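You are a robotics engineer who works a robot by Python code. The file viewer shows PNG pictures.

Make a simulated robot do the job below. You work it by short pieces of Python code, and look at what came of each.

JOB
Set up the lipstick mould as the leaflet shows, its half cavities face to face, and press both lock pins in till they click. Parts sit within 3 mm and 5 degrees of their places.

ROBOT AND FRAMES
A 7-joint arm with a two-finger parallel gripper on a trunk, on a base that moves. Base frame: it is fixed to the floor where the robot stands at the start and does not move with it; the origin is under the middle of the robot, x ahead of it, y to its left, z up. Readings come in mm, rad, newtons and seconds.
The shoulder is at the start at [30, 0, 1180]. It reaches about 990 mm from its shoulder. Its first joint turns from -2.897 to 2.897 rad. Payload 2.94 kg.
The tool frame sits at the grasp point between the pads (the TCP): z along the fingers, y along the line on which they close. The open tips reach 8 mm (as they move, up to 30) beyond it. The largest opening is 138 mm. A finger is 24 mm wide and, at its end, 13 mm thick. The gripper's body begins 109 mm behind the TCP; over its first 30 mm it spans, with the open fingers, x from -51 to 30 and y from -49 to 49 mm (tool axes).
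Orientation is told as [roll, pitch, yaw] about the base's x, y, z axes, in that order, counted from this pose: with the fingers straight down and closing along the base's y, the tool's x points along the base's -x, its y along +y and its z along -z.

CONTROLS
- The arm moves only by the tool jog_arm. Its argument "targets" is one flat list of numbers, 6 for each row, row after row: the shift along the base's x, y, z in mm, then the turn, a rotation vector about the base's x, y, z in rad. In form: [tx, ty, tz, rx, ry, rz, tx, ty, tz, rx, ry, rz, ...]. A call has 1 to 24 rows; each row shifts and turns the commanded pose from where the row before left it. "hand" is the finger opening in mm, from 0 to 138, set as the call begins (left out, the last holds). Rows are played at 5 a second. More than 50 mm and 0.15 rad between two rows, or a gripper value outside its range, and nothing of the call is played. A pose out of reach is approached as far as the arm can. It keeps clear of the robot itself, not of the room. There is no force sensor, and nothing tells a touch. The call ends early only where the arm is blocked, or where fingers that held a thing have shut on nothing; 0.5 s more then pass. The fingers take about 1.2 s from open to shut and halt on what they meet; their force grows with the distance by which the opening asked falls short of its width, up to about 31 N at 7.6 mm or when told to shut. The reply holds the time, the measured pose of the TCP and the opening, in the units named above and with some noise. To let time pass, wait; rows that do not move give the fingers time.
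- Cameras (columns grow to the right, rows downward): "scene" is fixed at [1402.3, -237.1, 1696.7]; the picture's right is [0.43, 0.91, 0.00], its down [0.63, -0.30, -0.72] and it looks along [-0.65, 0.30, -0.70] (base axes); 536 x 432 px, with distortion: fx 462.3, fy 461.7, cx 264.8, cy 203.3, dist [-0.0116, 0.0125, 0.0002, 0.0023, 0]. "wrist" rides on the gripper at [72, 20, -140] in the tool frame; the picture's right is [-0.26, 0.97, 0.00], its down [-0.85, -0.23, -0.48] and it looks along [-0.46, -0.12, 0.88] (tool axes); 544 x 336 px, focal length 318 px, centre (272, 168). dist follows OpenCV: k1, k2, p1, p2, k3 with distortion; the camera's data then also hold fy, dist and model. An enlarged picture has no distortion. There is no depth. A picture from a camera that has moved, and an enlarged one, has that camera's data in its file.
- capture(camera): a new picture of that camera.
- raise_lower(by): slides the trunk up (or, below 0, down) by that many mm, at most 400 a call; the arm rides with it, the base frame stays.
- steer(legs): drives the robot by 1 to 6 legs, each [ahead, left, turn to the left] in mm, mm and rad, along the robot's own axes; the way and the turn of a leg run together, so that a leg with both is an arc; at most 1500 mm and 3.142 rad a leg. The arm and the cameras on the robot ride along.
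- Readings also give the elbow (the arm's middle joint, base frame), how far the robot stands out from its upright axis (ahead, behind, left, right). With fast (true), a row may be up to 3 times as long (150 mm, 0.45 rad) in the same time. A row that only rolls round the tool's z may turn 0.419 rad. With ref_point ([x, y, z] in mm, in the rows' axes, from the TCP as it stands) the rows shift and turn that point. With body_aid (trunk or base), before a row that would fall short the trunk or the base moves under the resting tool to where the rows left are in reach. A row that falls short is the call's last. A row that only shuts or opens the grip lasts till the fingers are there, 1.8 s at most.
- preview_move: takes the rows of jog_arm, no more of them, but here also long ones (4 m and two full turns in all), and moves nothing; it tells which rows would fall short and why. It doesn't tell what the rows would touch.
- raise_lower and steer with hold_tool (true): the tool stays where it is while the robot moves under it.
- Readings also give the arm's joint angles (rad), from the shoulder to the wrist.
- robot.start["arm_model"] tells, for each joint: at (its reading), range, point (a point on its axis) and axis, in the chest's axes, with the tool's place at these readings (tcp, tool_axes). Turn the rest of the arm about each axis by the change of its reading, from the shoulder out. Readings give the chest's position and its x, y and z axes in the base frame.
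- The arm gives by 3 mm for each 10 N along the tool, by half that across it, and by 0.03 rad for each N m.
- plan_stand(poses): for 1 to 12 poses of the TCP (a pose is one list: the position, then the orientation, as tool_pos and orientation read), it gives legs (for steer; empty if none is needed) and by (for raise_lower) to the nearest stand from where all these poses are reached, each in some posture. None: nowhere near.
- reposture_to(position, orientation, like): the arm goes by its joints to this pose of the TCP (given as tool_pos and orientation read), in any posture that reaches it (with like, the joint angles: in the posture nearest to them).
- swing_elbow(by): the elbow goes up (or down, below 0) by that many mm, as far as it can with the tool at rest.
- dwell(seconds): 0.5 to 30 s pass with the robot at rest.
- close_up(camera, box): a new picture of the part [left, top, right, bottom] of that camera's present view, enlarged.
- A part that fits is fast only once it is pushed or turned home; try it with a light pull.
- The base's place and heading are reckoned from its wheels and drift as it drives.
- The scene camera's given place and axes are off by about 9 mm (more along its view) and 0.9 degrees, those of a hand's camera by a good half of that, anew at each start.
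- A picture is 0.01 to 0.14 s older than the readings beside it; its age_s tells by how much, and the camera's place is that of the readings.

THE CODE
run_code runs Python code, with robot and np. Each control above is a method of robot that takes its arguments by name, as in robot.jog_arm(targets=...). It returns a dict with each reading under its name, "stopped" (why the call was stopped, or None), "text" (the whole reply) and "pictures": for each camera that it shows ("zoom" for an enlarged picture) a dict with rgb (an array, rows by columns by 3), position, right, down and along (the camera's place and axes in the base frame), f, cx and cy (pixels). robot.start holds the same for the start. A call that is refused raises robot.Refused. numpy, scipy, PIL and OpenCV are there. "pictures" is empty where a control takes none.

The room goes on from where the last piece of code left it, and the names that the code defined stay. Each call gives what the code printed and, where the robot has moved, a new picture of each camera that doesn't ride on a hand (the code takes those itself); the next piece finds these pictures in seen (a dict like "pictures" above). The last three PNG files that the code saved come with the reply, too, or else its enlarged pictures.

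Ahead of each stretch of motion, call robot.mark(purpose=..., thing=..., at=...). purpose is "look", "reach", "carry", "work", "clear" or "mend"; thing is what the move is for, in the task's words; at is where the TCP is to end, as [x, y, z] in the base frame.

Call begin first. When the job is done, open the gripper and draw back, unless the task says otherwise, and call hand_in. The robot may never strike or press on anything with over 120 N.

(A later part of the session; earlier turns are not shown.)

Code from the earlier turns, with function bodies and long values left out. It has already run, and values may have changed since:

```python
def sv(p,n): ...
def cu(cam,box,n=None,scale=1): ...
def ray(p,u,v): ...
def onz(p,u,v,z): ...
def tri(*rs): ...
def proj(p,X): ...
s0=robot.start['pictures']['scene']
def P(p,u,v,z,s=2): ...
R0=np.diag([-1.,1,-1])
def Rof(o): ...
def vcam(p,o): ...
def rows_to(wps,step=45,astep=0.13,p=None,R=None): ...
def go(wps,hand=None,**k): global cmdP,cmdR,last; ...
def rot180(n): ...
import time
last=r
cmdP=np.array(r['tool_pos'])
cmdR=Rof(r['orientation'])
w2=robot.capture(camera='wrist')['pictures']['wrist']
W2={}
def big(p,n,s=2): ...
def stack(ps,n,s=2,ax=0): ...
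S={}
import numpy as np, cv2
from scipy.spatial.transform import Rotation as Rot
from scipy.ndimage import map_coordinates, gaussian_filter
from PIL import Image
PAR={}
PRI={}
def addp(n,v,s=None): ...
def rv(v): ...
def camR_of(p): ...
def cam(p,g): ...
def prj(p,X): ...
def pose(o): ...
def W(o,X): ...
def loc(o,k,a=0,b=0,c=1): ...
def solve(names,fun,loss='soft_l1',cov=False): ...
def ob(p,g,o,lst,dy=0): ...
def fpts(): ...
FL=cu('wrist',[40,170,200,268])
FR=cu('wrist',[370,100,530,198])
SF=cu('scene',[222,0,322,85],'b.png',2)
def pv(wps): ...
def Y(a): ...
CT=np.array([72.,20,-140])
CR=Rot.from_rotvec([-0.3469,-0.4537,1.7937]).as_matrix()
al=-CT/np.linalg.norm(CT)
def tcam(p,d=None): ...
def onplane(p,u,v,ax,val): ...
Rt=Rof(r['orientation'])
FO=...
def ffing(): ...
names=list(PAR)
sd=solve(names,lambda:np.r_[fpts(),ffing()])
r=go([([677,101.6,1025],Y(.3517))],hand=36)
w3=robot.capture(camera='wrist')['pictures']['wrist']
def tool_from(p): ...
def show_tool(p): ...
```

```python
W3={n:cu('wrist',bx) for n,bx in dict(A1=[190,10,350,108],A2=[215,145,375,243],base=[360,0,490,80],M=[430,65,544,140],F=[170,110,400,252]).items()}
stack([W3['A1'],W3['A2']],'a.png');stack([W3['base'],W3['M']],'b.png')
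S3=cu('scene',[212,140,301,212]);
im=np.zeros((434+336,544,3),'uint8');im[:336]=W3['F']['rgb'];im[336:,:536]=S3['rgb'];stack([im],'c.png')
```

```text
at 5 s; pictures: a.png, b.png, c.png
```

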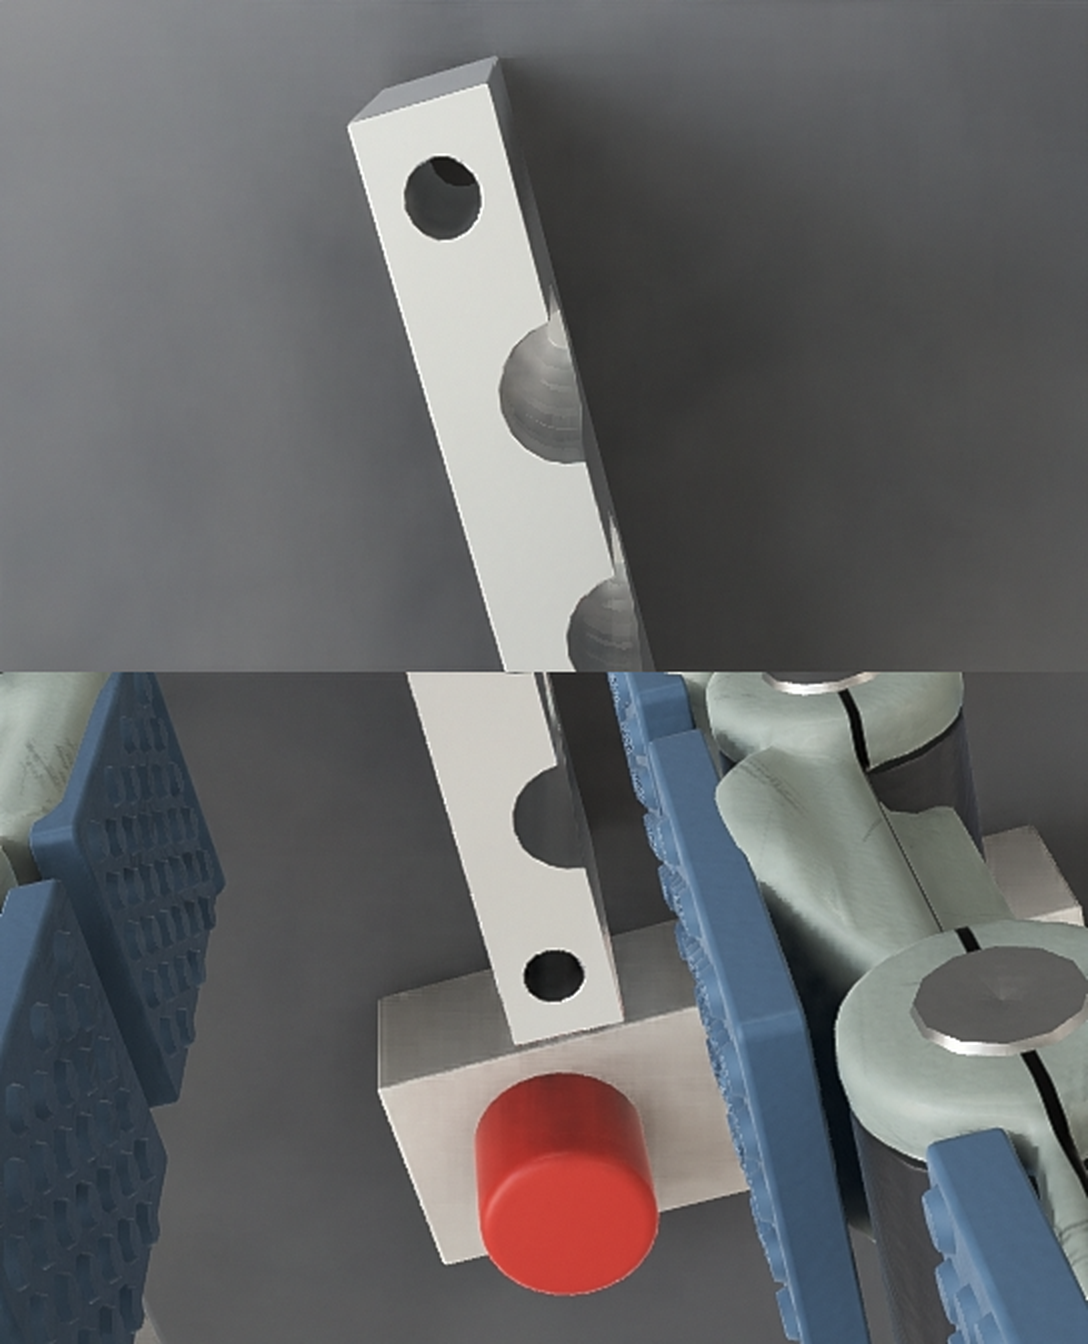

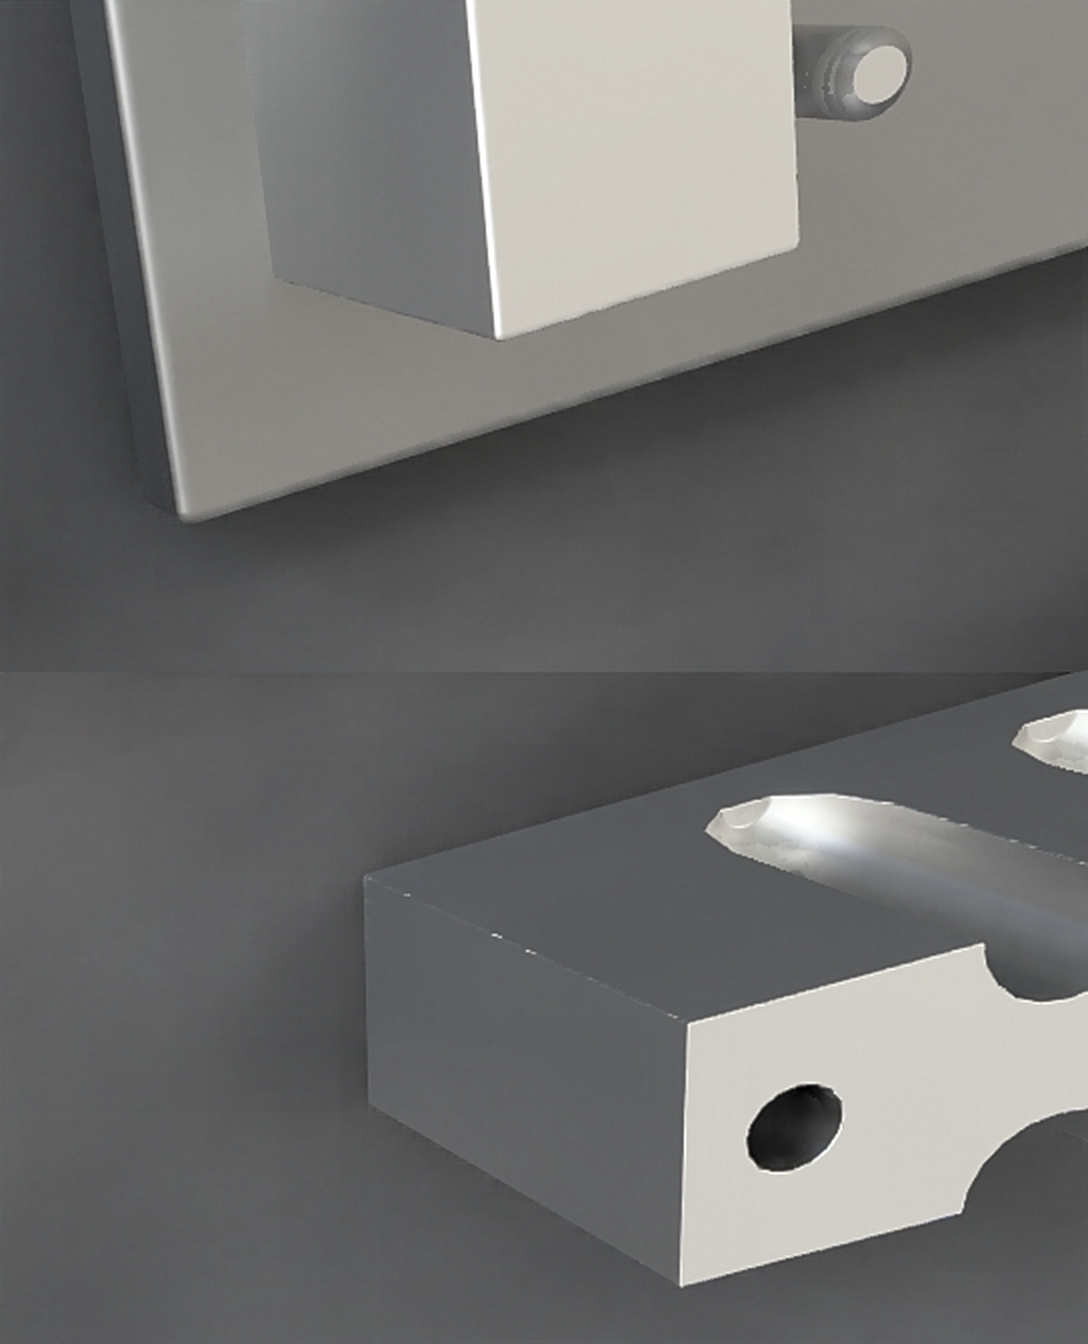

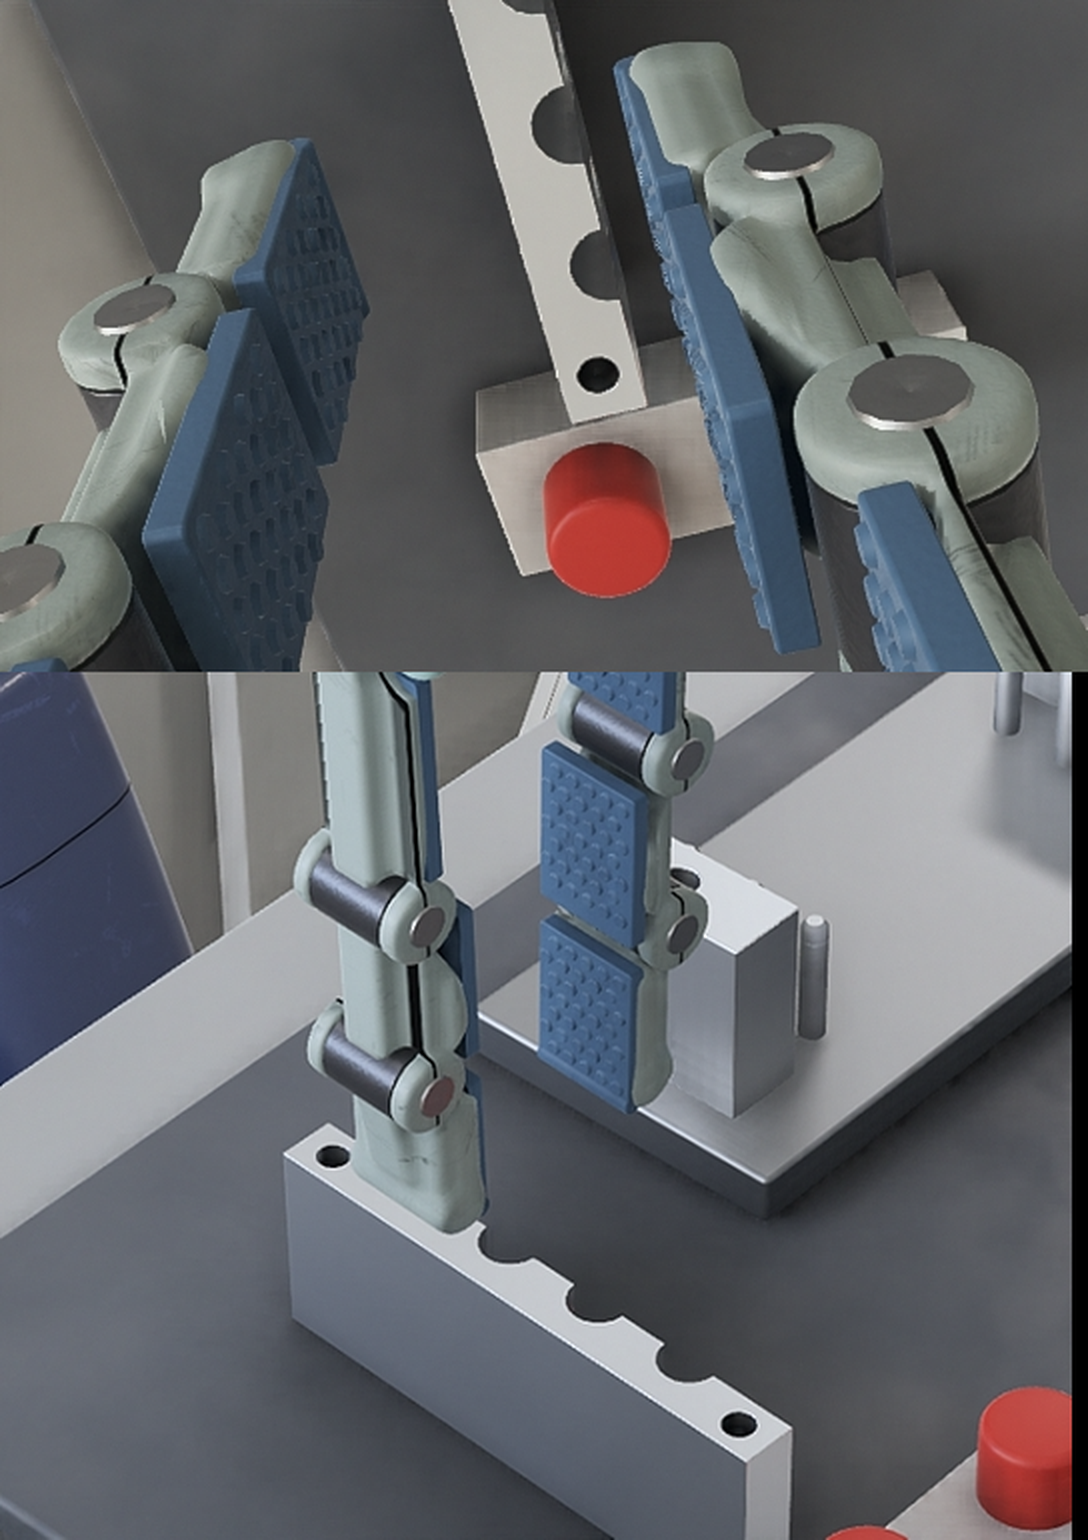

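```python
NZ=[.7,.7,.7,.0015,.0015,.0015]
addp('s3',np.zeros(6),NZ)
ob(W3['A1'],'s3','A',[(('h',-1),443,197),(('c',-1,-1),348,126),(('c',-1,1),486,83),(('c',-1,1,0),497,56),(('c',-1,-1,0),383,90)])
ob(W3['A2'],'s3','A',[(('h',1),554,975),(('c',1,-1),515,1045),(('c',1,1),623,1020)],672)
ob(W3['A2'],'s3','H',[(('c',-1,1),379,1089),(('c',-1,-1),444,1265),(('c',-1,1,0),378,998),(('h',-1),569,1223)],672)
ob(W3['base'],'s3','base',[(('d',-1,-1),880,74),(('o',-1,-1),496,340),(('i',-1,-1),800,246),(('o',-1,-1,0),274,278),(('c',-1,-1),184,524)])
ob(W3['M'],'s3','M',[(('h',-1),795,1127),(('c',-1,1),688,1023),(('c',-1,-1),681,1286),(('c',-1,1,0),364,876),(('c',-1,-1,0),368,1103)],672)
def toolpose(p,g):
    d=PAR[g];R=rv(d[3:])@camR_of(p)@CR.T
    return p['position']+d[:3]-R@CT,R
addp('f36',[17.85,24,-55,30],[.7,20,30,5])
def ff3():
    g=PAR['fg'];y,z,zu,yu=PAR['f36'];yc=y+g[5]-g[1];zc=z+g[6]-g[2]
    cw=tcam(W3['F']);cs=cam(S3,'scene');t,R=toolpose(W3['F'],'s3');r=[]
    for X,uv,s in [([g[4],-yc,zc],(134,308),1),([g[4],yc,zc],(789,154),1),([g[4],yu,zu],(911,391),1),([g[0],-y,z],(303,138),2),([-g[0],-y,z],(371,312),2),([g[0],y,z],(613,62),2)]:
        r.append((prj(cw,X)-np.array(uv)/2)/s)
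    for X,uv,s in [([-g[4],-yc,zc],(437,1097),.7),([-g[4],yc,zc],(683,936),.7),([-g[4],-yu,zu],(428,927),.7),([-g[4],yu,zu],(687,760),.7),([g[0],y,z],(538,1057),1),([-g[0],y,z],(629,1114),1)]:
        r.append((prj(cs,t+R@X)-(np.array(uv)-[0,672])/2)/s)
    return np.concatenate(r)
names=list(PAR)
sd=solve(names,lambda:np.r_[fpts(),ffing(),ff3()])
def rep(names,sd):
    for n in names: print(n,PAR[n].round(4).tolist(),sd[n].round(3).tolist())
rep(names,sd);print(ff3(),ffing());print((fpts()*.5)[-44:])
```

```text
scene [-1.0029, 14.141, -4.2631, 0.0006, 0.0067, 0.0058] [3.456, 2.316, 4.049, 0.001, 0.001, 0.001]
mount [-1.5865, -2.8272, 2.3723, 0.0028, 0.0039, -0.0069] [0.252, 1.303, 2.521, 0.001, 0.001, 0.001]
fs [0.0024] [0.003]
fw [-0.0013] [0.002]
s2 [0.5792, 0.2917, 0.2864, -0.0007, -0.0008, -0.0009] [0.635, 0.564, 0.577, 0.001, 0.001, 0.001]
z0 [910.8787] [2.727]
pl [126.3777, 12.5151, 21.8589, 44.8976, 110.5498, 3.5] [0.467, 0.084, 0.112, 0.187, 0.405, 10.0]
bs [195.9655, 83.4329, 11.7622, 156.7931, 68.545, 88.316, 48.1192, 57.0433, 42.0806, 17.7916, 4.0, 1.8] [0.733, 0.339, 0.212, 0.579, 0.253, 0.322, 0.19, 0.257, 0.217, 0.08, 10.0, 10.0]
co [184.2618, 55.6403, 14.4401, 90.0, 40.0, 4.5] [0.721, 0.304, 0.175, 10.0, 10.0, 10.0]
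ho [90.0161, 29.6579, 21.5103, 50.1682, 38.6318] [0.355, 0.164, 0.158, 0.252, 0.203]
A [675.4572, 103.8218, 0.3586] [0.651, 0.587, 0.002]
B [557.5387, 471.5895, 0.3957] [0.892, 1.3, 0.003]
M [634.7247, 311.8912, 1.9625] [0.689, 0.797, 0.002]
base [558.1491, 250.5067, 1.9682] [0.681, 0.644, 0.002]
C [679.1532, 449.7688, 1.9731] [0.858, 1.249, 0.002]
H [756.7816, 153.9936, 1.9685] [0.797, 0.612, 0.002]
fg [12.1331, 69.8723, 4.5953, -29.1968, 13.2893, 83.2107, -32.0985] [0.173, 0.321, 2.732, 2.763, 0.182, 0.389, 2.739]
s3 [-0.5698, -0.3732, -0.2585, 0.0002, 0.0004, -0.0005] [0.629, 0.56, 0.583, 0.001, 0.001, 0.001]
f36 [18.5167, 26.0902, -50.9628, 32.8512] [0.219, 2.718, 2.739, 0.187]
[-0.03  0.28 -0.19  0.03 -0.18 -0.13  1.31 -0.13 -0.72 -0.16  0.97 -0.18  0.46  0.65 -0.51 -0.63 -0.33 -0.19  0.11 -0.07 -0.32 -0.28 -0.36  0.37] [-0.44  0.15 -0.4  -0.23  0.61  0.37  1.5   1.44  0.51  0.13  0.64 -1.28 -1.55  0.21 -0.95  2.04  0.22  0.02  0.23 -0.34]
[-0.06  0.24  0.27 -1.2   0.08 -0.16 -0.25  0.27 -0.14  0.26 -0.51  0.08  0.05 -0.25 -0.27  0.1  -0.26  0.04  0.19 -1.06  0.14  0.54 -0.07  0.28
 -0.05  0.46  1.49 -0.22 -0.86 -0.11 -0.67 -0.1   1.14 -0.02 -0.27  0.46  0.53 -0.04 -0.35 -0.24  0.13 -0.47  0.54  0.14]
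at 5 s; pictures: none, as the robot has not moved
```

```python
cw=cam(W2['M'],'s2');t,R=pose('M')
print([((onz(cw,u/2,v/2,PAR['z0'][0]+PAR['pl'][3])-t)@R)[0].round(2) for u,v in [(258,474),(346,440),(416,414),(503,381),(577,354),(665,317),(742,287),(834,253)]])
src2='''
def seg(a,b,n,w=1):
    a=np.array(a,float);b=np.array(b,float);s=(np.arange(n)+1)/(n+1)
    return np.c_[a+s[:,None]*(b-a),np.tile((b-a)/np.linalg.norm(b-a),(n,1)),np.full(n,w)]
def circ(c,r,n=16,w=1):
    a=np.arange(n)*2*np.pi/n+.1;z=0*a
    return np.c_[np.array(c)+r*np.c_[np.cos(a),np.sin(a),z],-np.sin(a),np.cos(a),z,z+w]
def rect(x0,x1,y0,y1,z,nx,ny,w=1):
    return [seg([x0,y,z],[x1,y,z],nx,w) for y in (y0,y1)]+[seg([x,y0,z],[x,y1,z],ny,w) for x in (x0,x1)]
def verts(x0,x1,y0,y1,z0,z1,n,w=.4):
    return [seg([x,y,z0],[x,y,z1],n,w) for x in (x0,x1) for y in (y0,y1)]
_fc={}
def feats(o):
    key=(o[0],)+tuple(np.r_[PAR['pl'],PAR['bs'],PAR['co'],PAR['ho'],PAR['pn']])
    if key not in _fc:
        if len(_fc)>300:_fc.clear()
        _fc[key]=_feats(o)
    return _fc[key]
def _feats(o):
    t=o[0];F=[]
    if t in 'ABM':
        L,To,Tm,H,D,rh=PAR['pl'];T=Tm if t=='M' else To
        for s in (-1,1):
            F+=[circ([s*D/2,0,H],rh),seg([s*L/2,-T/2,H],[s*L/2,T/2,H],6)]
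            for x0,x1,n in [(-62,-44,6),(-28,-19,3),(-4.5,4.5,3),(19,28,3),(44,62,6)]:F.append(seg([x0,s*T/2,H],[x1,s*T/2,H],n))
        F+=rect(-L/2,L/2,-T/2,T/2,0,20,4,.3)+verts(-L/2,L/2,-T/2,T/2,0,H,10)
    if t=='b':
        Lb,Wb,Hb,Dp,xi,xo,wp,Hp,Hd,pit,rp,rt=PAR['bs'];D=PAR['pl'][4]
        for s in (-1,1):
            F+=[circ([s*Dp/2,0,Hp],rp)]+rect(s*xi,s*xo,-wp/2,wp/2,Hp,6,12)+verts(s*xi,s*xo,-wp/2,wp/2,Hb,Hp,8,.25)
            F+=[circ([s*D/2,k*pit,Hd],rt,10) for k in (-1,0,1)]
        F+=rect(-Lb/2,Lb/2,-Wb/2,Wb/2,Hb,20,10,.12)
    if t=='C':
        L,Wd,H,lw,ww,rc=PAR['co']
        F+=rect(-L/2,L/2,-Wd/2,Wd/2,H,30,12,.6)+rect(-lw/2,lw/2,-ww/2,ww/2,H,16,8,.6)+rect(-L/2,L/2,-Wd/2,Wd/2,0,20,8,.2)+[circ([s*PAR['bs'][3]/2,0,H],rc,20) for s in (-1,1)]
    if t=='H':
        L,Wd,H,D,Hp=PAR['ho'];F+=rect(-L/2,L/2,-Wd/2,Wd/2,H,16,8,.5)+verts(-L/2,L/2,-Wd/2,Wd/2,0,H,4,.25)
    if t=='P':
        F+=[circ([0,0,PAR['pn'][1]],PAR['pn'][0],4,0)]
    return np.concatenate(F)
def boxes(o):
    t=o[0]
    if t in 'ABM':
        L,To,Tm,H,D,rh=PAR['pl'];T=Tm if t=='M' else To;return [([-L/2,-T/2,0],[L/2,T/2,H])]
    if t=='b':
        Lb,Wb,Hb,Dp,xi,xo,wp,Hp,Hd,pit,rp,rt=PAR['bs'];D=PAR['pl'][4]
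        return [([-Lb/2,-Wb/2,0],[Lb/2,Wb/2,Hb]),([xi,-wp/2,0],[xo,wp/2,Hp]),([-xo,-wp/2,0],[-xi,wp/2,Hp])]+[([s*D/2-3.3,k*pit-3.3,0],[s*D/2+3.3,k*pit+3.3,Hd]) for s in (-1,1) for k in (-1,0,1)]
    if t=='C':
        L,Wd,H,lw,ww,rc=PAR['co'];return [([-L/2,-Wd/2,0],[-lw/2,Wd/2,H]),([lw/2,-Wd/2,0],[L/2,Wd/2,H]),([-L/2,-Wd/2,0],[L/2,-ww/2,H]),([-L/2,ww/2,0],[L/2,Wd/2,H])]
    if t=='H':
        L,Wd,H,D,Hp=PAR['ho'];return [([-L/2,-Wd/2,0],[L/2,Wd/2,H])]+[([s*D/2-11,-11,H+.1],[s*D/2+11,11,Hp+1]) for s in (-1,1)]
    if t=='P':
        r,h=PAR['pn'][:2];return [([-r,-r,0],[r,r,h+1]),([-4,-4,-22],[4,4,0])]
def fboxes(w):
    h=w/2;tip=tipz(w);o=[([-55,-52,-260],[34,52,-100])]
    for lo,hi in [([-13.5,h-.8,-60],[13.5,h+16,tip+1]),([-15,h,-110],[15,h+27,tip-25]),([-15,5,-110],[15,h+27,tip-70])]:
        o+=[(lo,hi),([lo[0],-hi[1],lo[2]],[hi[0],-lo[1],hi[2]])]
    return o
def tipz(w): return np.interp(w,[0,12,22,36,56,80,138],[25.6,26.4,26.6,26.1,24.6,21.2,4.6])
def visible(X,c,occ):
    ok=np.ones(len(X),bool)
    for (t,R),bs in occ:
        a=(X-t)@R;d=(c-t)@R-a;d[abs(d)<1e-9]=1e-9
        for lo,hi in bs:
            t1=(np.array(lo)+.05-a)/d;t2=(np.array(hi)-.05-a)/d
            tn=np.minimum(t1,t2).max(1);tf=np.maximum(t1,t2).min(1)
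            ok&=~((tn<tf)&(tf>0)&(tn<1))
    return ok
def match(v,rad,objs=None,thr=3):
    p=v['p'];c=cam(p,v['g'])
    if '_im' not in p:p['_im']=gaussian_filter(np.asarray(p['rgb'],np.float32),(.6,.6,0))
    im=p['_im'];occ=[(pose(o),boxes(o)) for o in v['objs']]
    if v.get('tool'):occ.append((toolpose(*v['tool'][:2]),fboxes(v['tool'][2])))
    out=[]
    for o in v['objs']:
        if objs and o not in objs:continue
        F=feats(o);t,R=pose(o);X=F[:,:3]@R.T+t
        uv=prj(c,X);tg=prj(c,X+.1*F[:,3:6]@R.T)-uv;n=np.c_[-tg[:,1],tg[:,0]];n/=np.linalg.norm(n,axis=1)[:,None]+1e-12
        ok=(uv[:,0]>5)&(uv[:,1]>5)&(uv[:,0]<im.shape[1]-5)&(uv[:,1]<im.shape[0]-5)&((X-c['position'])@c['along']>0)&(F[:,6]>0)
        if not ok.any():continue
        ok&=visible(X,c['position'],occ);I=np.where(ok)[0]
        if not len(I):continue
        s=np.arange(-rad-1,rad+1.01,.25);tt=np.c_[n[I,1],-n[I,0]];pr=0
        for k in (-1,0,1):
            Q=uv[I,None]+s[None,:,None]*n[I,None]+k*tt[:,None]-.5
            pr=pr+np.stack([map_coordinates(im[...,ch],[Q[...,1],Q[...,0]],order=1,mode='nearest') for ch in range(3)],-1)/3
        G=np.linalg.norm(pr[:,4:]-pr[:,:-4],axis=-1)/3**.5;G=gaussian_filter(G,(0,1.));s=s[2:-2]
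        j=(G*np.exp(-.5*(s/rad/1.2)**2)).argmax(1);k=np.arange(len(I))
        for _ in range(4):
            j=np.clip(j,1,len(s)-2);j=j+(G[k,j+1]>G[k,j]).astype(int)-(G[k,j-1]>G[k,j]).astype(int)
        good=(j>0)&(j<len(s)-1);j=np.clip(j,1,len(s)-2);g0=G[k,j];good&=g0>thr
        off=s[j]+.25*np.clip(.5*(G[k,j-1]-G[k,j+1])/(G[k,j-1]-2*g0+G[k,j+1]-1e-9),-1,1)
        wt=F[I,6]*np.minimum(1,g0/12)/np.hypot(.35,.06*c['f']/((X[I]-c['position'])@c['along']))
        if good.any():out.append((o,I[good],(uv[I]+off[:,None]*n[I])[good],n[I][good],wt[good]))
    v['m']=out
def fedge(views):
    r=[np.zeros(0)];Xc={}
    for v in views:
        if not v['m']:continue
        c=cam(v['p'],v['g'])
        for o,I,q,n,w in v['m']:
            if o not in Xc:Xc[o]=W(o,feats(o)[:,:3])
            e=((prj(c,Xc[o][I])-q)*n).sum(1)*w
            r.append(np.sign(e)*np.sqrt(RS[0]**2*np.log1p((e/RS[0])**2)))
    return np.concatenate(r)
RS=[2.]
def efit(views,names,rads=(8,4,2),extra=None,objs=None):
    for rad in rads:
        RS[0]=float(rad)
        for v in views:match(v,rad*(.6 if v['g']=='scene' and rad>3 else 1),objs)
        sd=solve(names,(lambda:np.r_[fedge(views),extra()]) if extra else (lambda:fedge(views)),loss=None)
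    e=fedge(views);print('edges',len(e),'median',np.median(abs(e)).round(2),'out',(abs(e)>2).mean().round(2))
    return sd
def draw(v,s=2):
    im=cv2.resize(np.asarray(v['p']['rgb']).astype('uint8'),None,fx=s,fy=s,interpolation=cv2.INTER_CUBIC);c=cam(v['p'],v['g'])
    for o,I,q,n,w in v['m']:
        uv=prj(c,W(o,feats(o)[I,:3]));e=abs(((uv-q)*n).sum(1))
        for a,k in zip(uv,e):cv2.circle(im,tuple(int(round(x*16)) for x in a*s-.5),24,(0,220,0) if k<.8 else (255,0,0),-1,cv2.LINE_AA,4)
    return im
def sheet(ims,n):
    w=max(i.shape[1] for i in ims);Image.fromarray(np.concatenate([np.pad(i,((0,0),(0,w-i.shape[1]),(0,0))) for i in ims])).save(n)
'''
open('ed.py','w').write(src2);exec(src2)
addp('pn',[10,17,3.5,20],5)
O0=['A','B','M','base','C','H']
V0=[dict(p=p,g='scene',objs=O0) for p in S.values()]+[dict(p=p,g='s2',objs=O0,tool=(p,'s2',138)) for p in W2.values()]+[dict(p=p,g='s3',objs=O0,tool=(p,'s3',36)) for p in W3.values()]
names=[n for n in PAR if n!='pn'];t0=time.time()
sd=efit(V0,names,(6,3,2),extra=lambda:np.r_[fpts()*.3,ffing(),ff3()]);print(time.time()-t0)
rep(names,sd)
sheet([draw(V0[1]),draw(V0[6])],'a.png');sheet([draw(V0[7]),draw(V0[12])],'b.png')
```

```text
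[np.float64(-43.4), np.float64(-29.64), np.float64(-18.91), np.float64(-5.73), np.float64(5.26), np.float64(18.33), np.float64(29.49), np.float64(42.57)]
edges 3437 median 0.27 out 0.01
13.225699663162231
scene [-2.1167, 6.918, -4.0697, 0.0011, 0.0125, 0.0102] [3.099, 1.91, 3.705, 0.0, 0.001, 0.001]
mount [-0.9594, -3.7434, 3.6132, 0.0015, 0.0001, -0.004] [0.212, 1.271, 2.458, 0.001, 0.001, 0.001]
fs [0.0076] [0.002]
fw [-0.0002] [0.001]
s2 [0.8198, 0.8862, -0.0023, -0.0008, -0.0009, -0.0033] [0.629, 0.549, 0.565, 0.001, 0.001, 0.001]
z0 [910.1426] [2.658]
pl [126.3443, 12.8491, 21.9964, 44.6541, 110.3427, 3.337] [0.439, 0.048, 0.08, 0.165, 0.384, 0.014]
bs [196.043, 83.3084, 11.332, 156.4189, 68.1942, 88.2566, 48.3611, 56.5757, 41.8908, 17.7572, 4.3787, 1.812] [0.742, 0.355, 0.17, 0.545, 0.237, 0.306, 0.171, 0.207, 0.16, 0.064, 0.021, 0.012]
co [184.1673, 55.7741, 14.571, 93.9985, 38.2974, 4.5544] [0.648, 0.2, 0.08, 0.34, 0.152, 0.024]
ho [90.2418, 29.9772, 21.4422, 50.1606, 38.4158] [0.324, 0.128, 0.107, 0.495, 0.349]
A [675.3079, 103.2434, 0.3511] [0.636, 0.571, 0.001]
B [560.1434, 470.6388, 0.3898] [0.786, 1.214, 0.001]
M [636.0783, 311.0508, 1.9566] [0.65, 0.757, 0.001]
base [559.2062, 250.4086, 1.9615] [0.654, 0.621, 0.001]
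C [681.3655, 447.968, 1.967] [0.769, 1.156, 0.001]
H [756.7955, 152.6472, 1.9632] [0.772, 0.576, 0.002]
fg [12.0577, 69.9798, 6.1079, -27.5628, 13.2343, 83.2418, -30.5648] [0.156, 0.298, 2.671, 2.69, 0.143, 0.355, 2.681]
s3 [-0.7939, -0.829, 0.0545, 0.0012, 0.001, -0.0042] [0.623, 0.545, 0.572, 0.001, 0.001, 0.001]
f36 [18.5876, 27.644, -49.4082, 32.9723] [0.191, 2.659, 2.683, 0.173]
at 5 s; pictures: a.png, b.png
```

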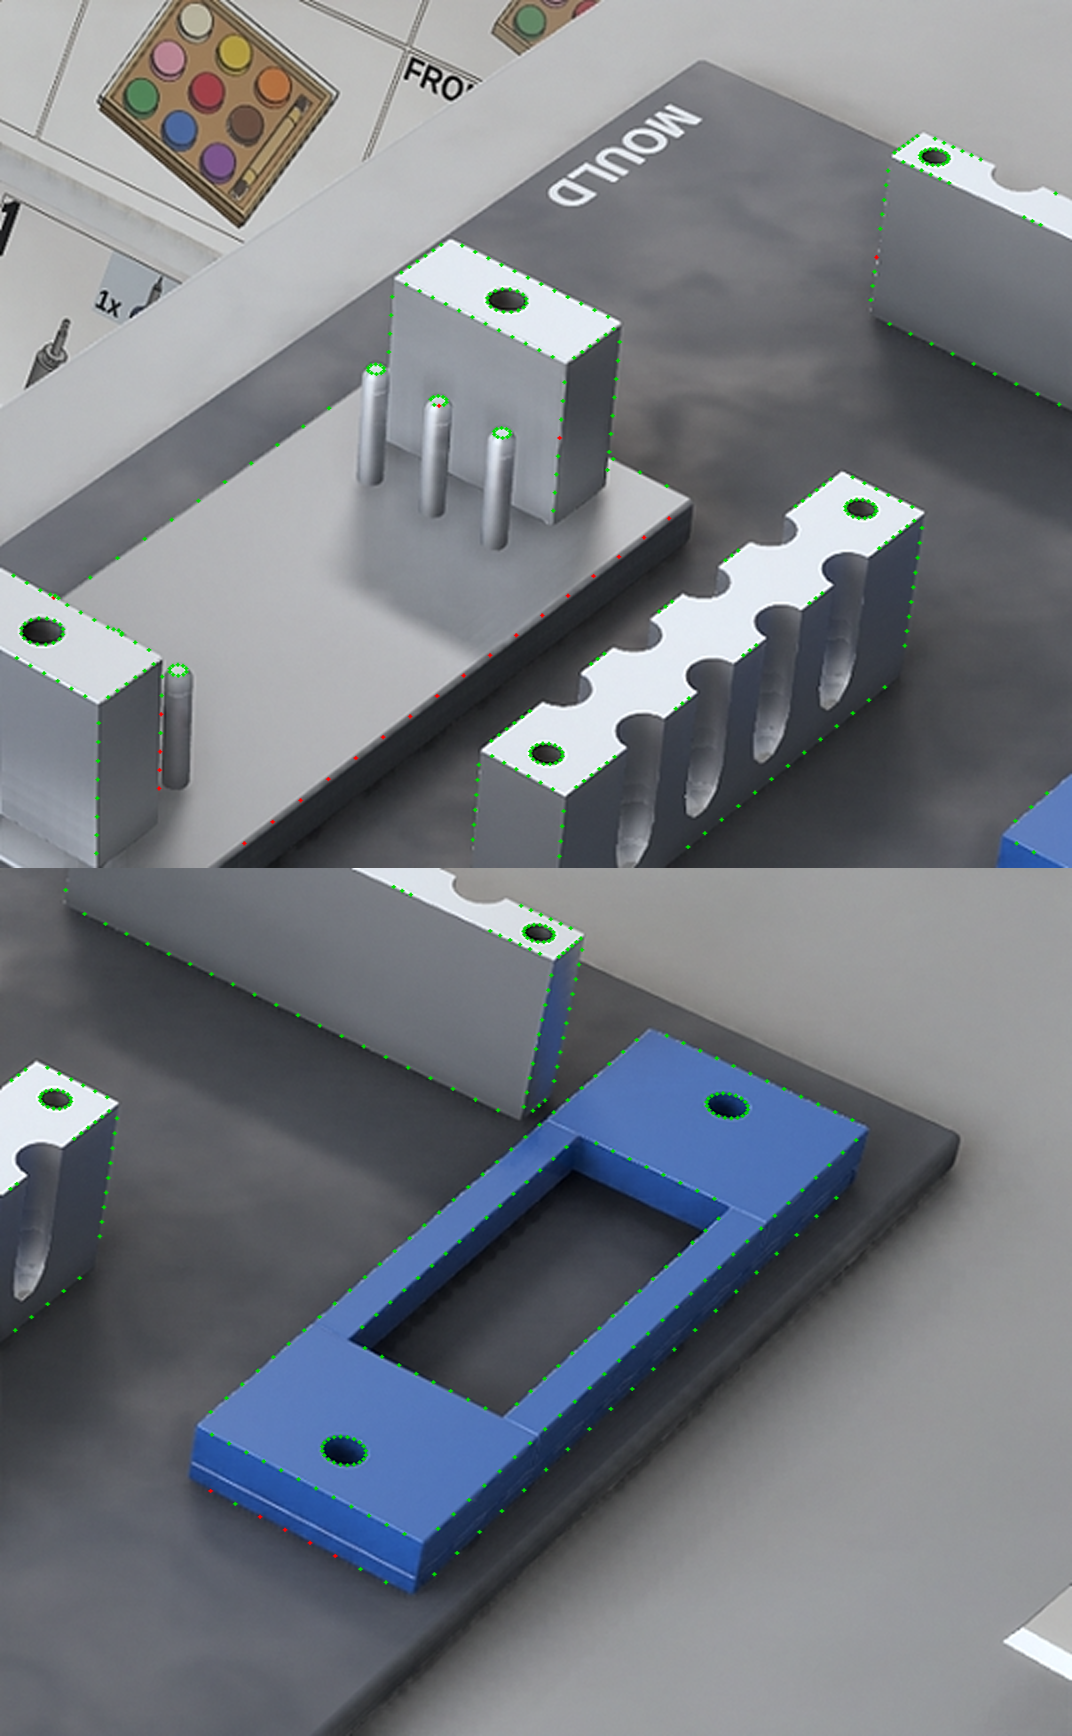

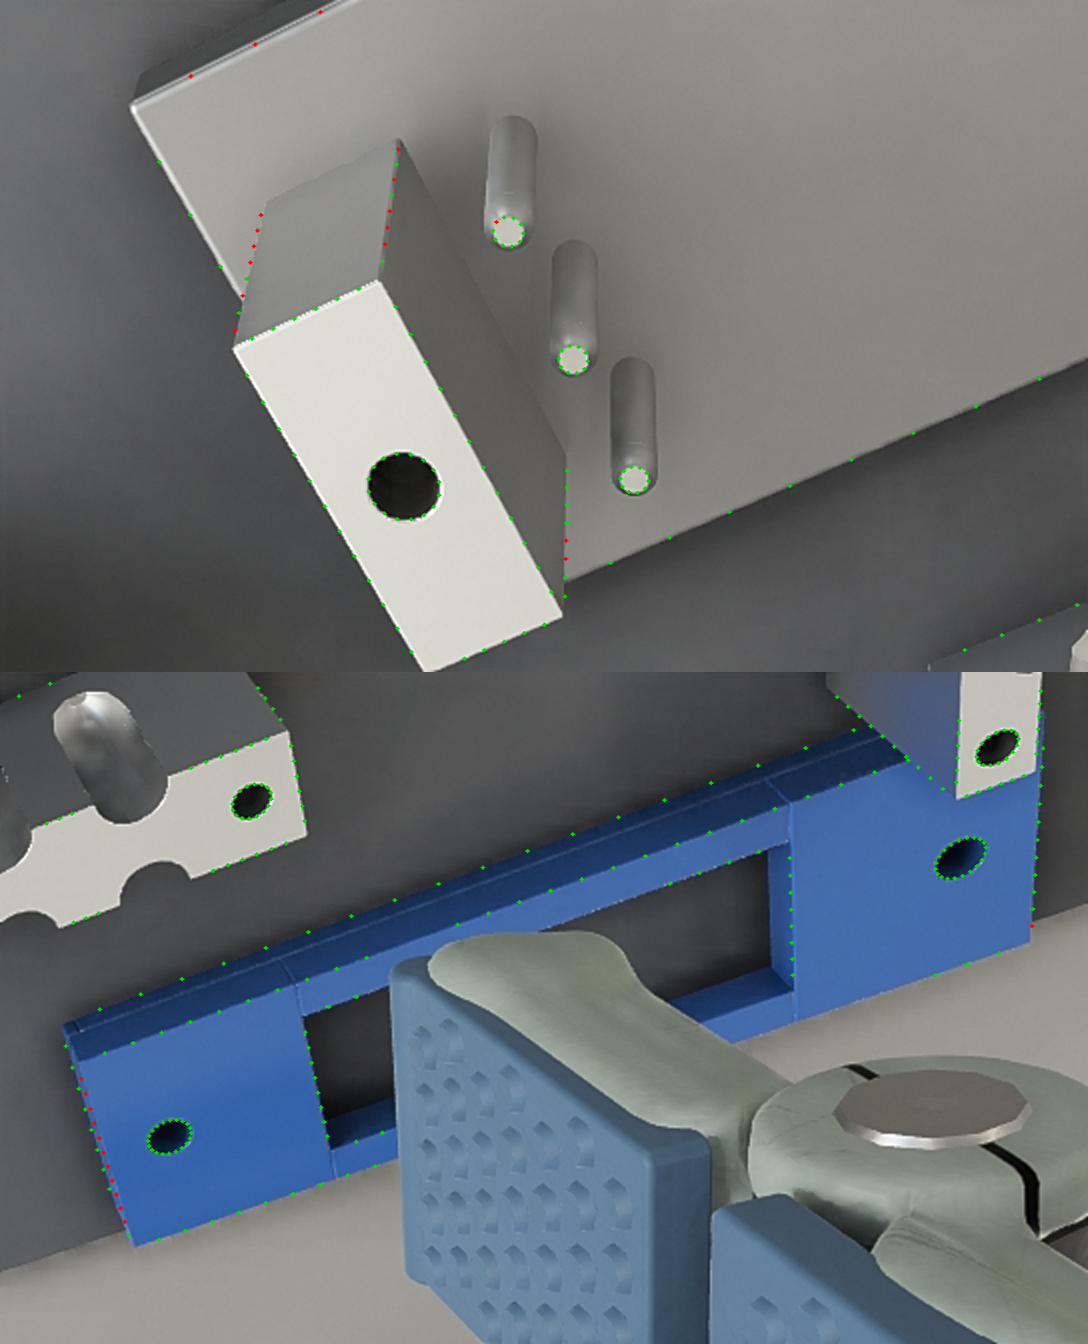

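```python
NZ=[1,1,1,.001,.001,.001]
for g_,p_,tp in [('s2',w2,[534.9,213.7,1179.6]),('s3',w3,[676.2,101.1,1026.8])]:
    PRI[g_]=(np.r_[(np.array(tp)-tool_from(p_)[0])/2,0,0,0],np.array(NZ))
PRI['fs']=(np.zeros(1),np.array([.001]));PRI['fw']=(np.zeros(1),np.array([.001]))
sd=efit(V0,names,(2,),extra=lambda:np.r_[fpts()*.3,ffing(),ff3()]);rep(names,sd)
def eul(R): return Rot.from_matrix(R@R0.T).as_euler('xyz').round(4).tolist()
TIP=PAR['f36'][1]
t,R=toolpose(W3['F'],'s3');tip=t+R@[0,0,TIP];print(t,tip,eul(R))
goal=W('A',[0,0,PAR['pl'][3]-15]);print(goal,cmdP+goal-tip)
```

```text
edges 3433 median 0.27 out 0.0
scene [-3.028, 6.3271, -4.6598, 0.0012, 0.0133, 0.0113] [3.514, 2.05, 3.881, 0.0, 0.001, 0.001]
mount [-0.6983, -3.5697, 2.5278, 0.0013, -0.0015, -0.0019] [0.174, 1.404, 2.662, 0.001, 0.001, 0.001]
fs [0.0038] [0.001]
fw [0.0005] [0.001]
s2 [0.8675, 1.1278, 0.7274, -0.001, -0.0005, -0.002] [0.859, 0.759, 0.774, 0.001, 0.001, 0.001]
z0 [910.3971] [3.086]
pl [126.7416, 12.8875, 22.063, 44.7823, 110.6945, 3.3475] [0.537, 0.057, 0.096, 0.198, 0.469, 0.016]
bs [196.6518, 83.6235, 11.3423, 156.9307, 68.4135, 88.5373, 48.5158, 56.7551, 42.0263, 17.8148, 4.3928, 1.8179] [0.884, 0.41, 0.173, 0.665, 0.29, 0.375, 0.208, 0.249, 0.19, 0.077, 0.023, 0.013]
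co [184.7555, 55.9372, 14.5857, 94.3084, 38.4118, 4.569] [0.788, 0.242, 0.088, 0.41, 0.179, 0.027]
ho [90.5099, 30.052, 21.5022, 50.3071, 38.5322] [0.391, 0.148, 0.119, 0.511, 0.362]
A [675.4259, 103.0648, 0.3496] [0.844, 0.755, 0.001]
B [560.4249, 471.7917, 0.3876] [0.915, 1.526, 0.001]
M [636.3845, 311.5465, 1.9551] [0.828, 0.981, 0.001]
base [559.177, 250.841, 1.9601] [0.831, 0.828, 0.001]
C [682.0026, 448.8248, 1.9654] [0.931, 1.446, 0.001]
H [757.21, 152.4925, 1.9617] [1.013, 0.743, 0.002]
fg [12.0924, 70.2225, 5.6011, -28.1802, 13.2681, 83.5533, -31.1836] [0.159, 0.336, 2.959, 2.963, 0.144, 0.406, 2.957]
s3 [-0.646, -1.1245, 0.1237, 0.0015, 0.001, -0.003] [0.843, 0.751, 0.788, 0.001, 0.001, 0.001]
f36 [18.6523, 27.2845, -50.0565, 33.1358] [0.195, 2.959, 2.954, 0.189]
[ 677.01   99.23 1024.92] [676.85  99.38 997.64] [0.0074, 0.0036, 0.3508]
[675.43 103.06 940.18] [675.58 105.28 967.54]
at 5 s; pictures: none, as the robot has not moved
```

```python
NS=[3]
def tiles(c,X,w,h,Wd,Ht,maxn=6):
    uv=prj(c,X);uv=uv[(uv[:,0]>2)&(uv[:,0]<Wd-2)&(uv[:,1]>2)&(uv[:,1]<Ht-2)];out=[]
    while len(uv)>=6 and len(out)<maxn:
        best=None
        for x in np.linspace(0,Wd-w,40).astype(int):
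            inx=(uv[:,0]>x+2)&(uv[:,0]<x+w-2)
            for y in np.linspace(0,Ht-h,32).astype(int):
                m=inx&(uv[:,1]>y+2)&(uv[:,1]<y+h-2)
                if not m.any():continue
                sc=m.sum()-1e-3*abs((uv[m].min(0)+uv[m].max(0))/2-[x+w/2,y+h/2]).sum()
                if best is None or sc>best[0]:best=(sc,x,y,m)
        if best is None or best[0]<5:break
        out.append([best[1],best[2],best[1]+w,best[2]+h]);uv=uv[~best[3]]
    return out
def snap(objs,wobjs,sobjs,held=None,wn=7,sn=3):
    NS[0]+=1;g='s%d'%NS[0]
    w=robot.capture(camera='wrist')['pictures']['wrist'];show_tool(w)
    addp(g,np.r_[(np.array(last['tool_pos'])-tool_from(w)[0])/2,0,0,0],NZ)
    tl=(w,g,last['width'])
    if held:
        o,(tr,Rr)=held;t,R=toolpose(w,g);setpose(o,t+R@tr,R@Rr)
    occ=[(pose(o),boxes(o)) for o in objs]+[(toolpose(w,g),fboxes(last['width']))]
    vs=[]
    for cn,gg,p,oo,dims,n in [('wrist',g,w,wobjs,(204,126,544,336),wn),('scene','scene',s0,sobjs,(89,72,536,432),sn)]:
        if not oo:continue
        c=cam(p,gg);X=np.concatenate([W(o,feats(o)[:,:3]) for o in oo]);X=X[visible(X,c['position'],occ)&((X-c['position'])@c['along']>0)]
        for bx in tiles(c,X,*dims,n): vs.append(dict(p=cu(cn,bx),g=gg,objs=objs,tool=tl))
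    print(g,[v['g'] for v in vs])
    return dict(g=g,w=w,v=vs,cmd=(cmdP.copy(),cmdR.copy()),rd=last)
def setpose(o,t,R):
    yaw=np.arctan2(R[1,0]-R[0,1],R[0,0]+R[1,1]);q=Rot.from_matrix(rv([0,0,-yaw])@R).as_rotvec()
    addp(o,np.r_[t,q[0],q[1],yaw],[5,5,5,.1,.1,.1])
def inhand(s,o):
    t,R=toolpose(s['w'],s['g']);to,Ro=pose(o);return R.T@(to-t),R.T@Ro
def tipz(w): return np.interp(w,[0,12,22,36,56,80,138],[25.6,26.4,26.6,26.1,24.6,21.2,4.6])+TIP-26.1
r=go([([675.5,104.4,985],Y(.350),25),([675.5,104.4,967.5],None,10)])
s4=snap(O0,['A','H','M'],['A'])
sd=efit(s4['v'],[s4['g']],(12,6,3,2));rep([s4['g']],sd)
t,R=toolpose(s4['w'],s4['g']);tip=t+R@[0,0,TIP];print(t,tip,eul(R),'tip in plate',(tip-pose('A')[0])@pose('A')[1])
sheet([draw(s4['v'][0]),draw(s4['v'][-1])],'a.png');big(s4['w'],'b.png')
```

```text
cmd [675.5 104.4 967.5] [0.0, 0.0, 0.35] | got [675.4, 103.7, 968.1] [0.004, 0.001, 0.355] w 35.7 stopped None
tool from cam [674.84 102.5  966.91] [0.0024, -0.0008, 0.356]
s4 ['s4', 's4', 's4', 'scene']
edges 269 median 0.27 out 0.0
s4 [-0.0788, -0.5331, -0.4836, 0.0004, 0.0003, -0.0035] [0.127, 0.123, 0.186, 0.001, 0.001, 0.0]
[674.74 101.77 966.41] [674.73 101.85 939.12] [0.0029, -0.0006, 0.3525] tip in plate [-1.07 -0.91 28.72]
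at 6 s; pictures: scene, a.png, b.png
```

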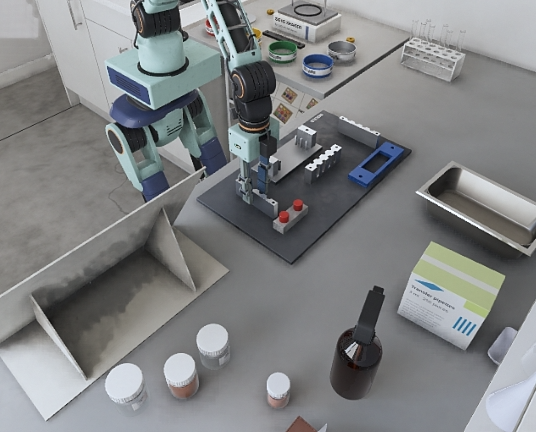

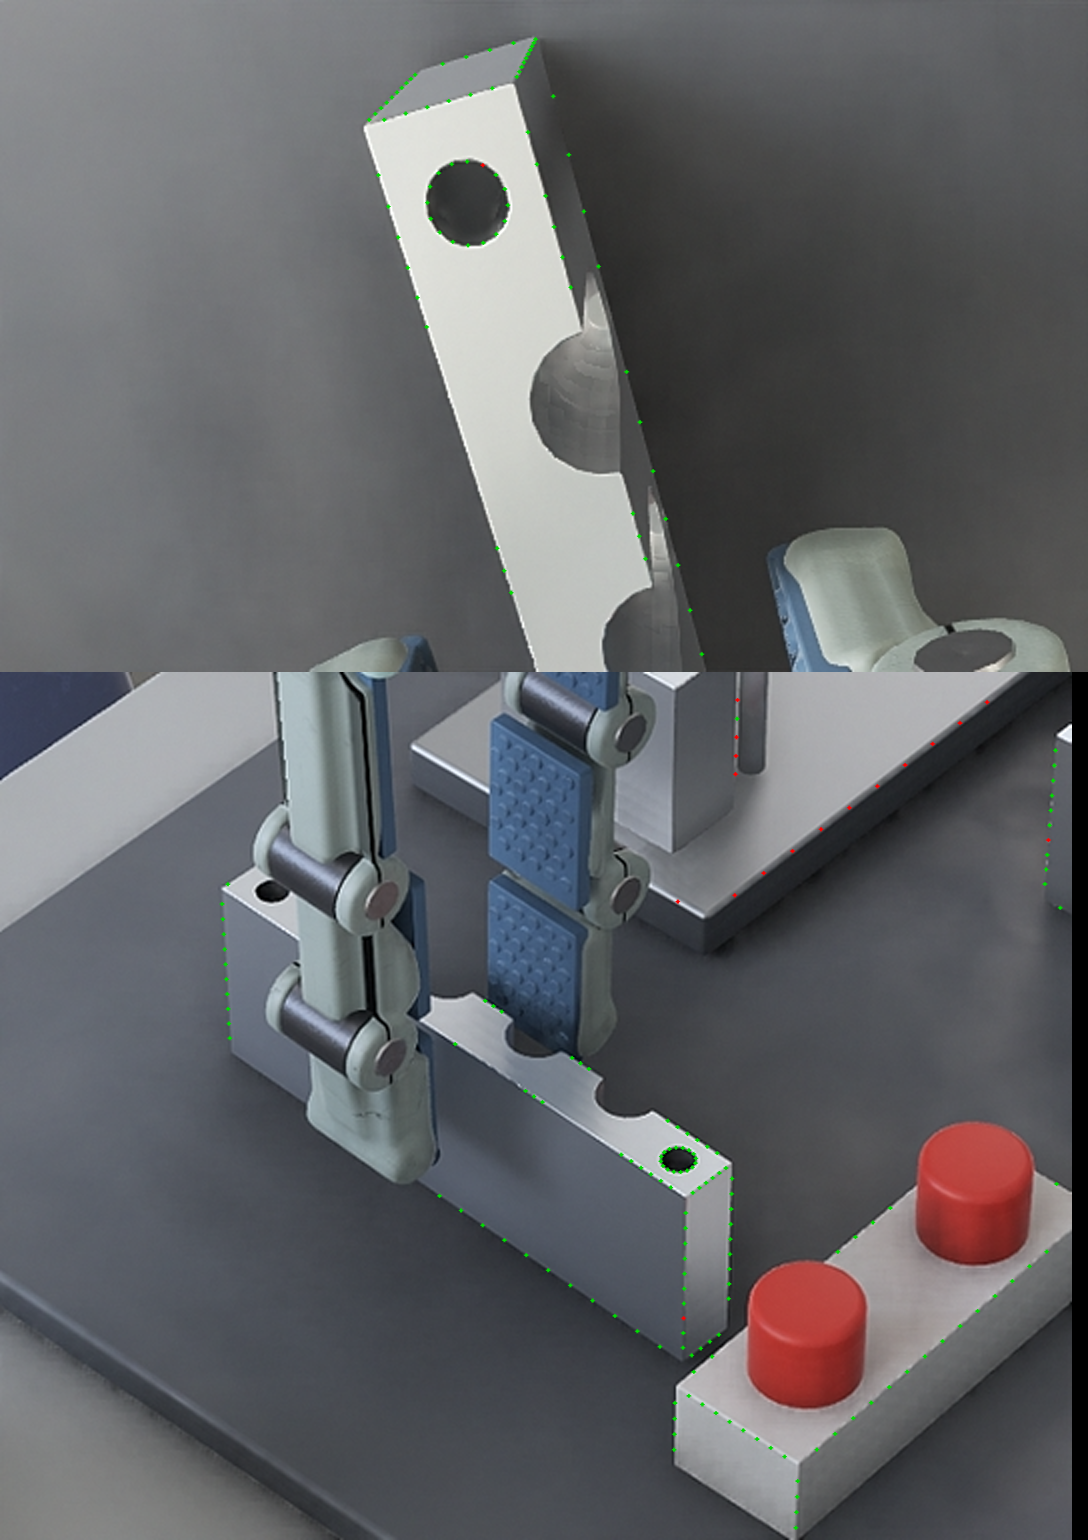

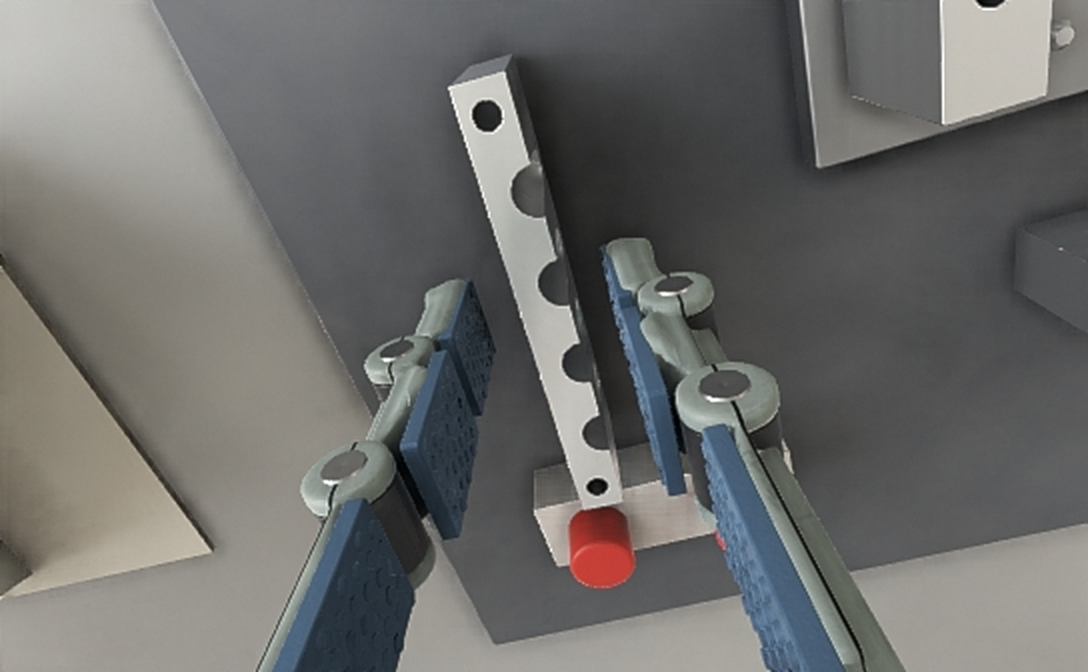

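```python
r=go([([675.7,105.3,967.5],None)],hand=0)
setpose('A5',*pose('A'))
O=['A5','B','M','base','C','H']
s5=snap(O,['A5','H','M','base'],['A5'])
sd=efit(s5['v'],[s5['g'],'A5'],(12,6,3,2));rep([s5['g'],'A5'],sd)
ih=inhand(s5,'A5');print(ih[0],ih[1].round(4).tolist())
sheet([draw(s5['v'][0]),draw(s5['v'][-1])],'a.png')
```

```text
cmd [675.7 105.3 967.5] [0.0, 0.0, 0.35] | got [674.9, 105.1, 967.2] [0.004, 0.001, 0.355] w 13.1 stopped None
tool from cam [675.44 103.52 967.25] [0.0028, -0.0001, 0.3547]
s5 ['s5', 's5', 's5', 's5', 'scene']
edges 349 median 0.26 out 0.0
s5 [-0.102, -0.5611, -0.6113, 0.0008, 0.0006, -0.0025] [0.116, 0.115, 0.108, 0.001, 0.001, 0.0]
A5 [675.4539, 103.1332, 910.4811, 0.0021, -0.0001, 0.3479] [0.068, 0.083, 0.062, 0.002, 0.001, 0.001]
[-0.27 -0.05 56.12] [[-1.0, -0.0043, 0.0004], [-0.0043, 1.0, 0.0016], [-0.0004, 0.0016, -1.0]]
at 7 s; pictures: scene, a.png
```

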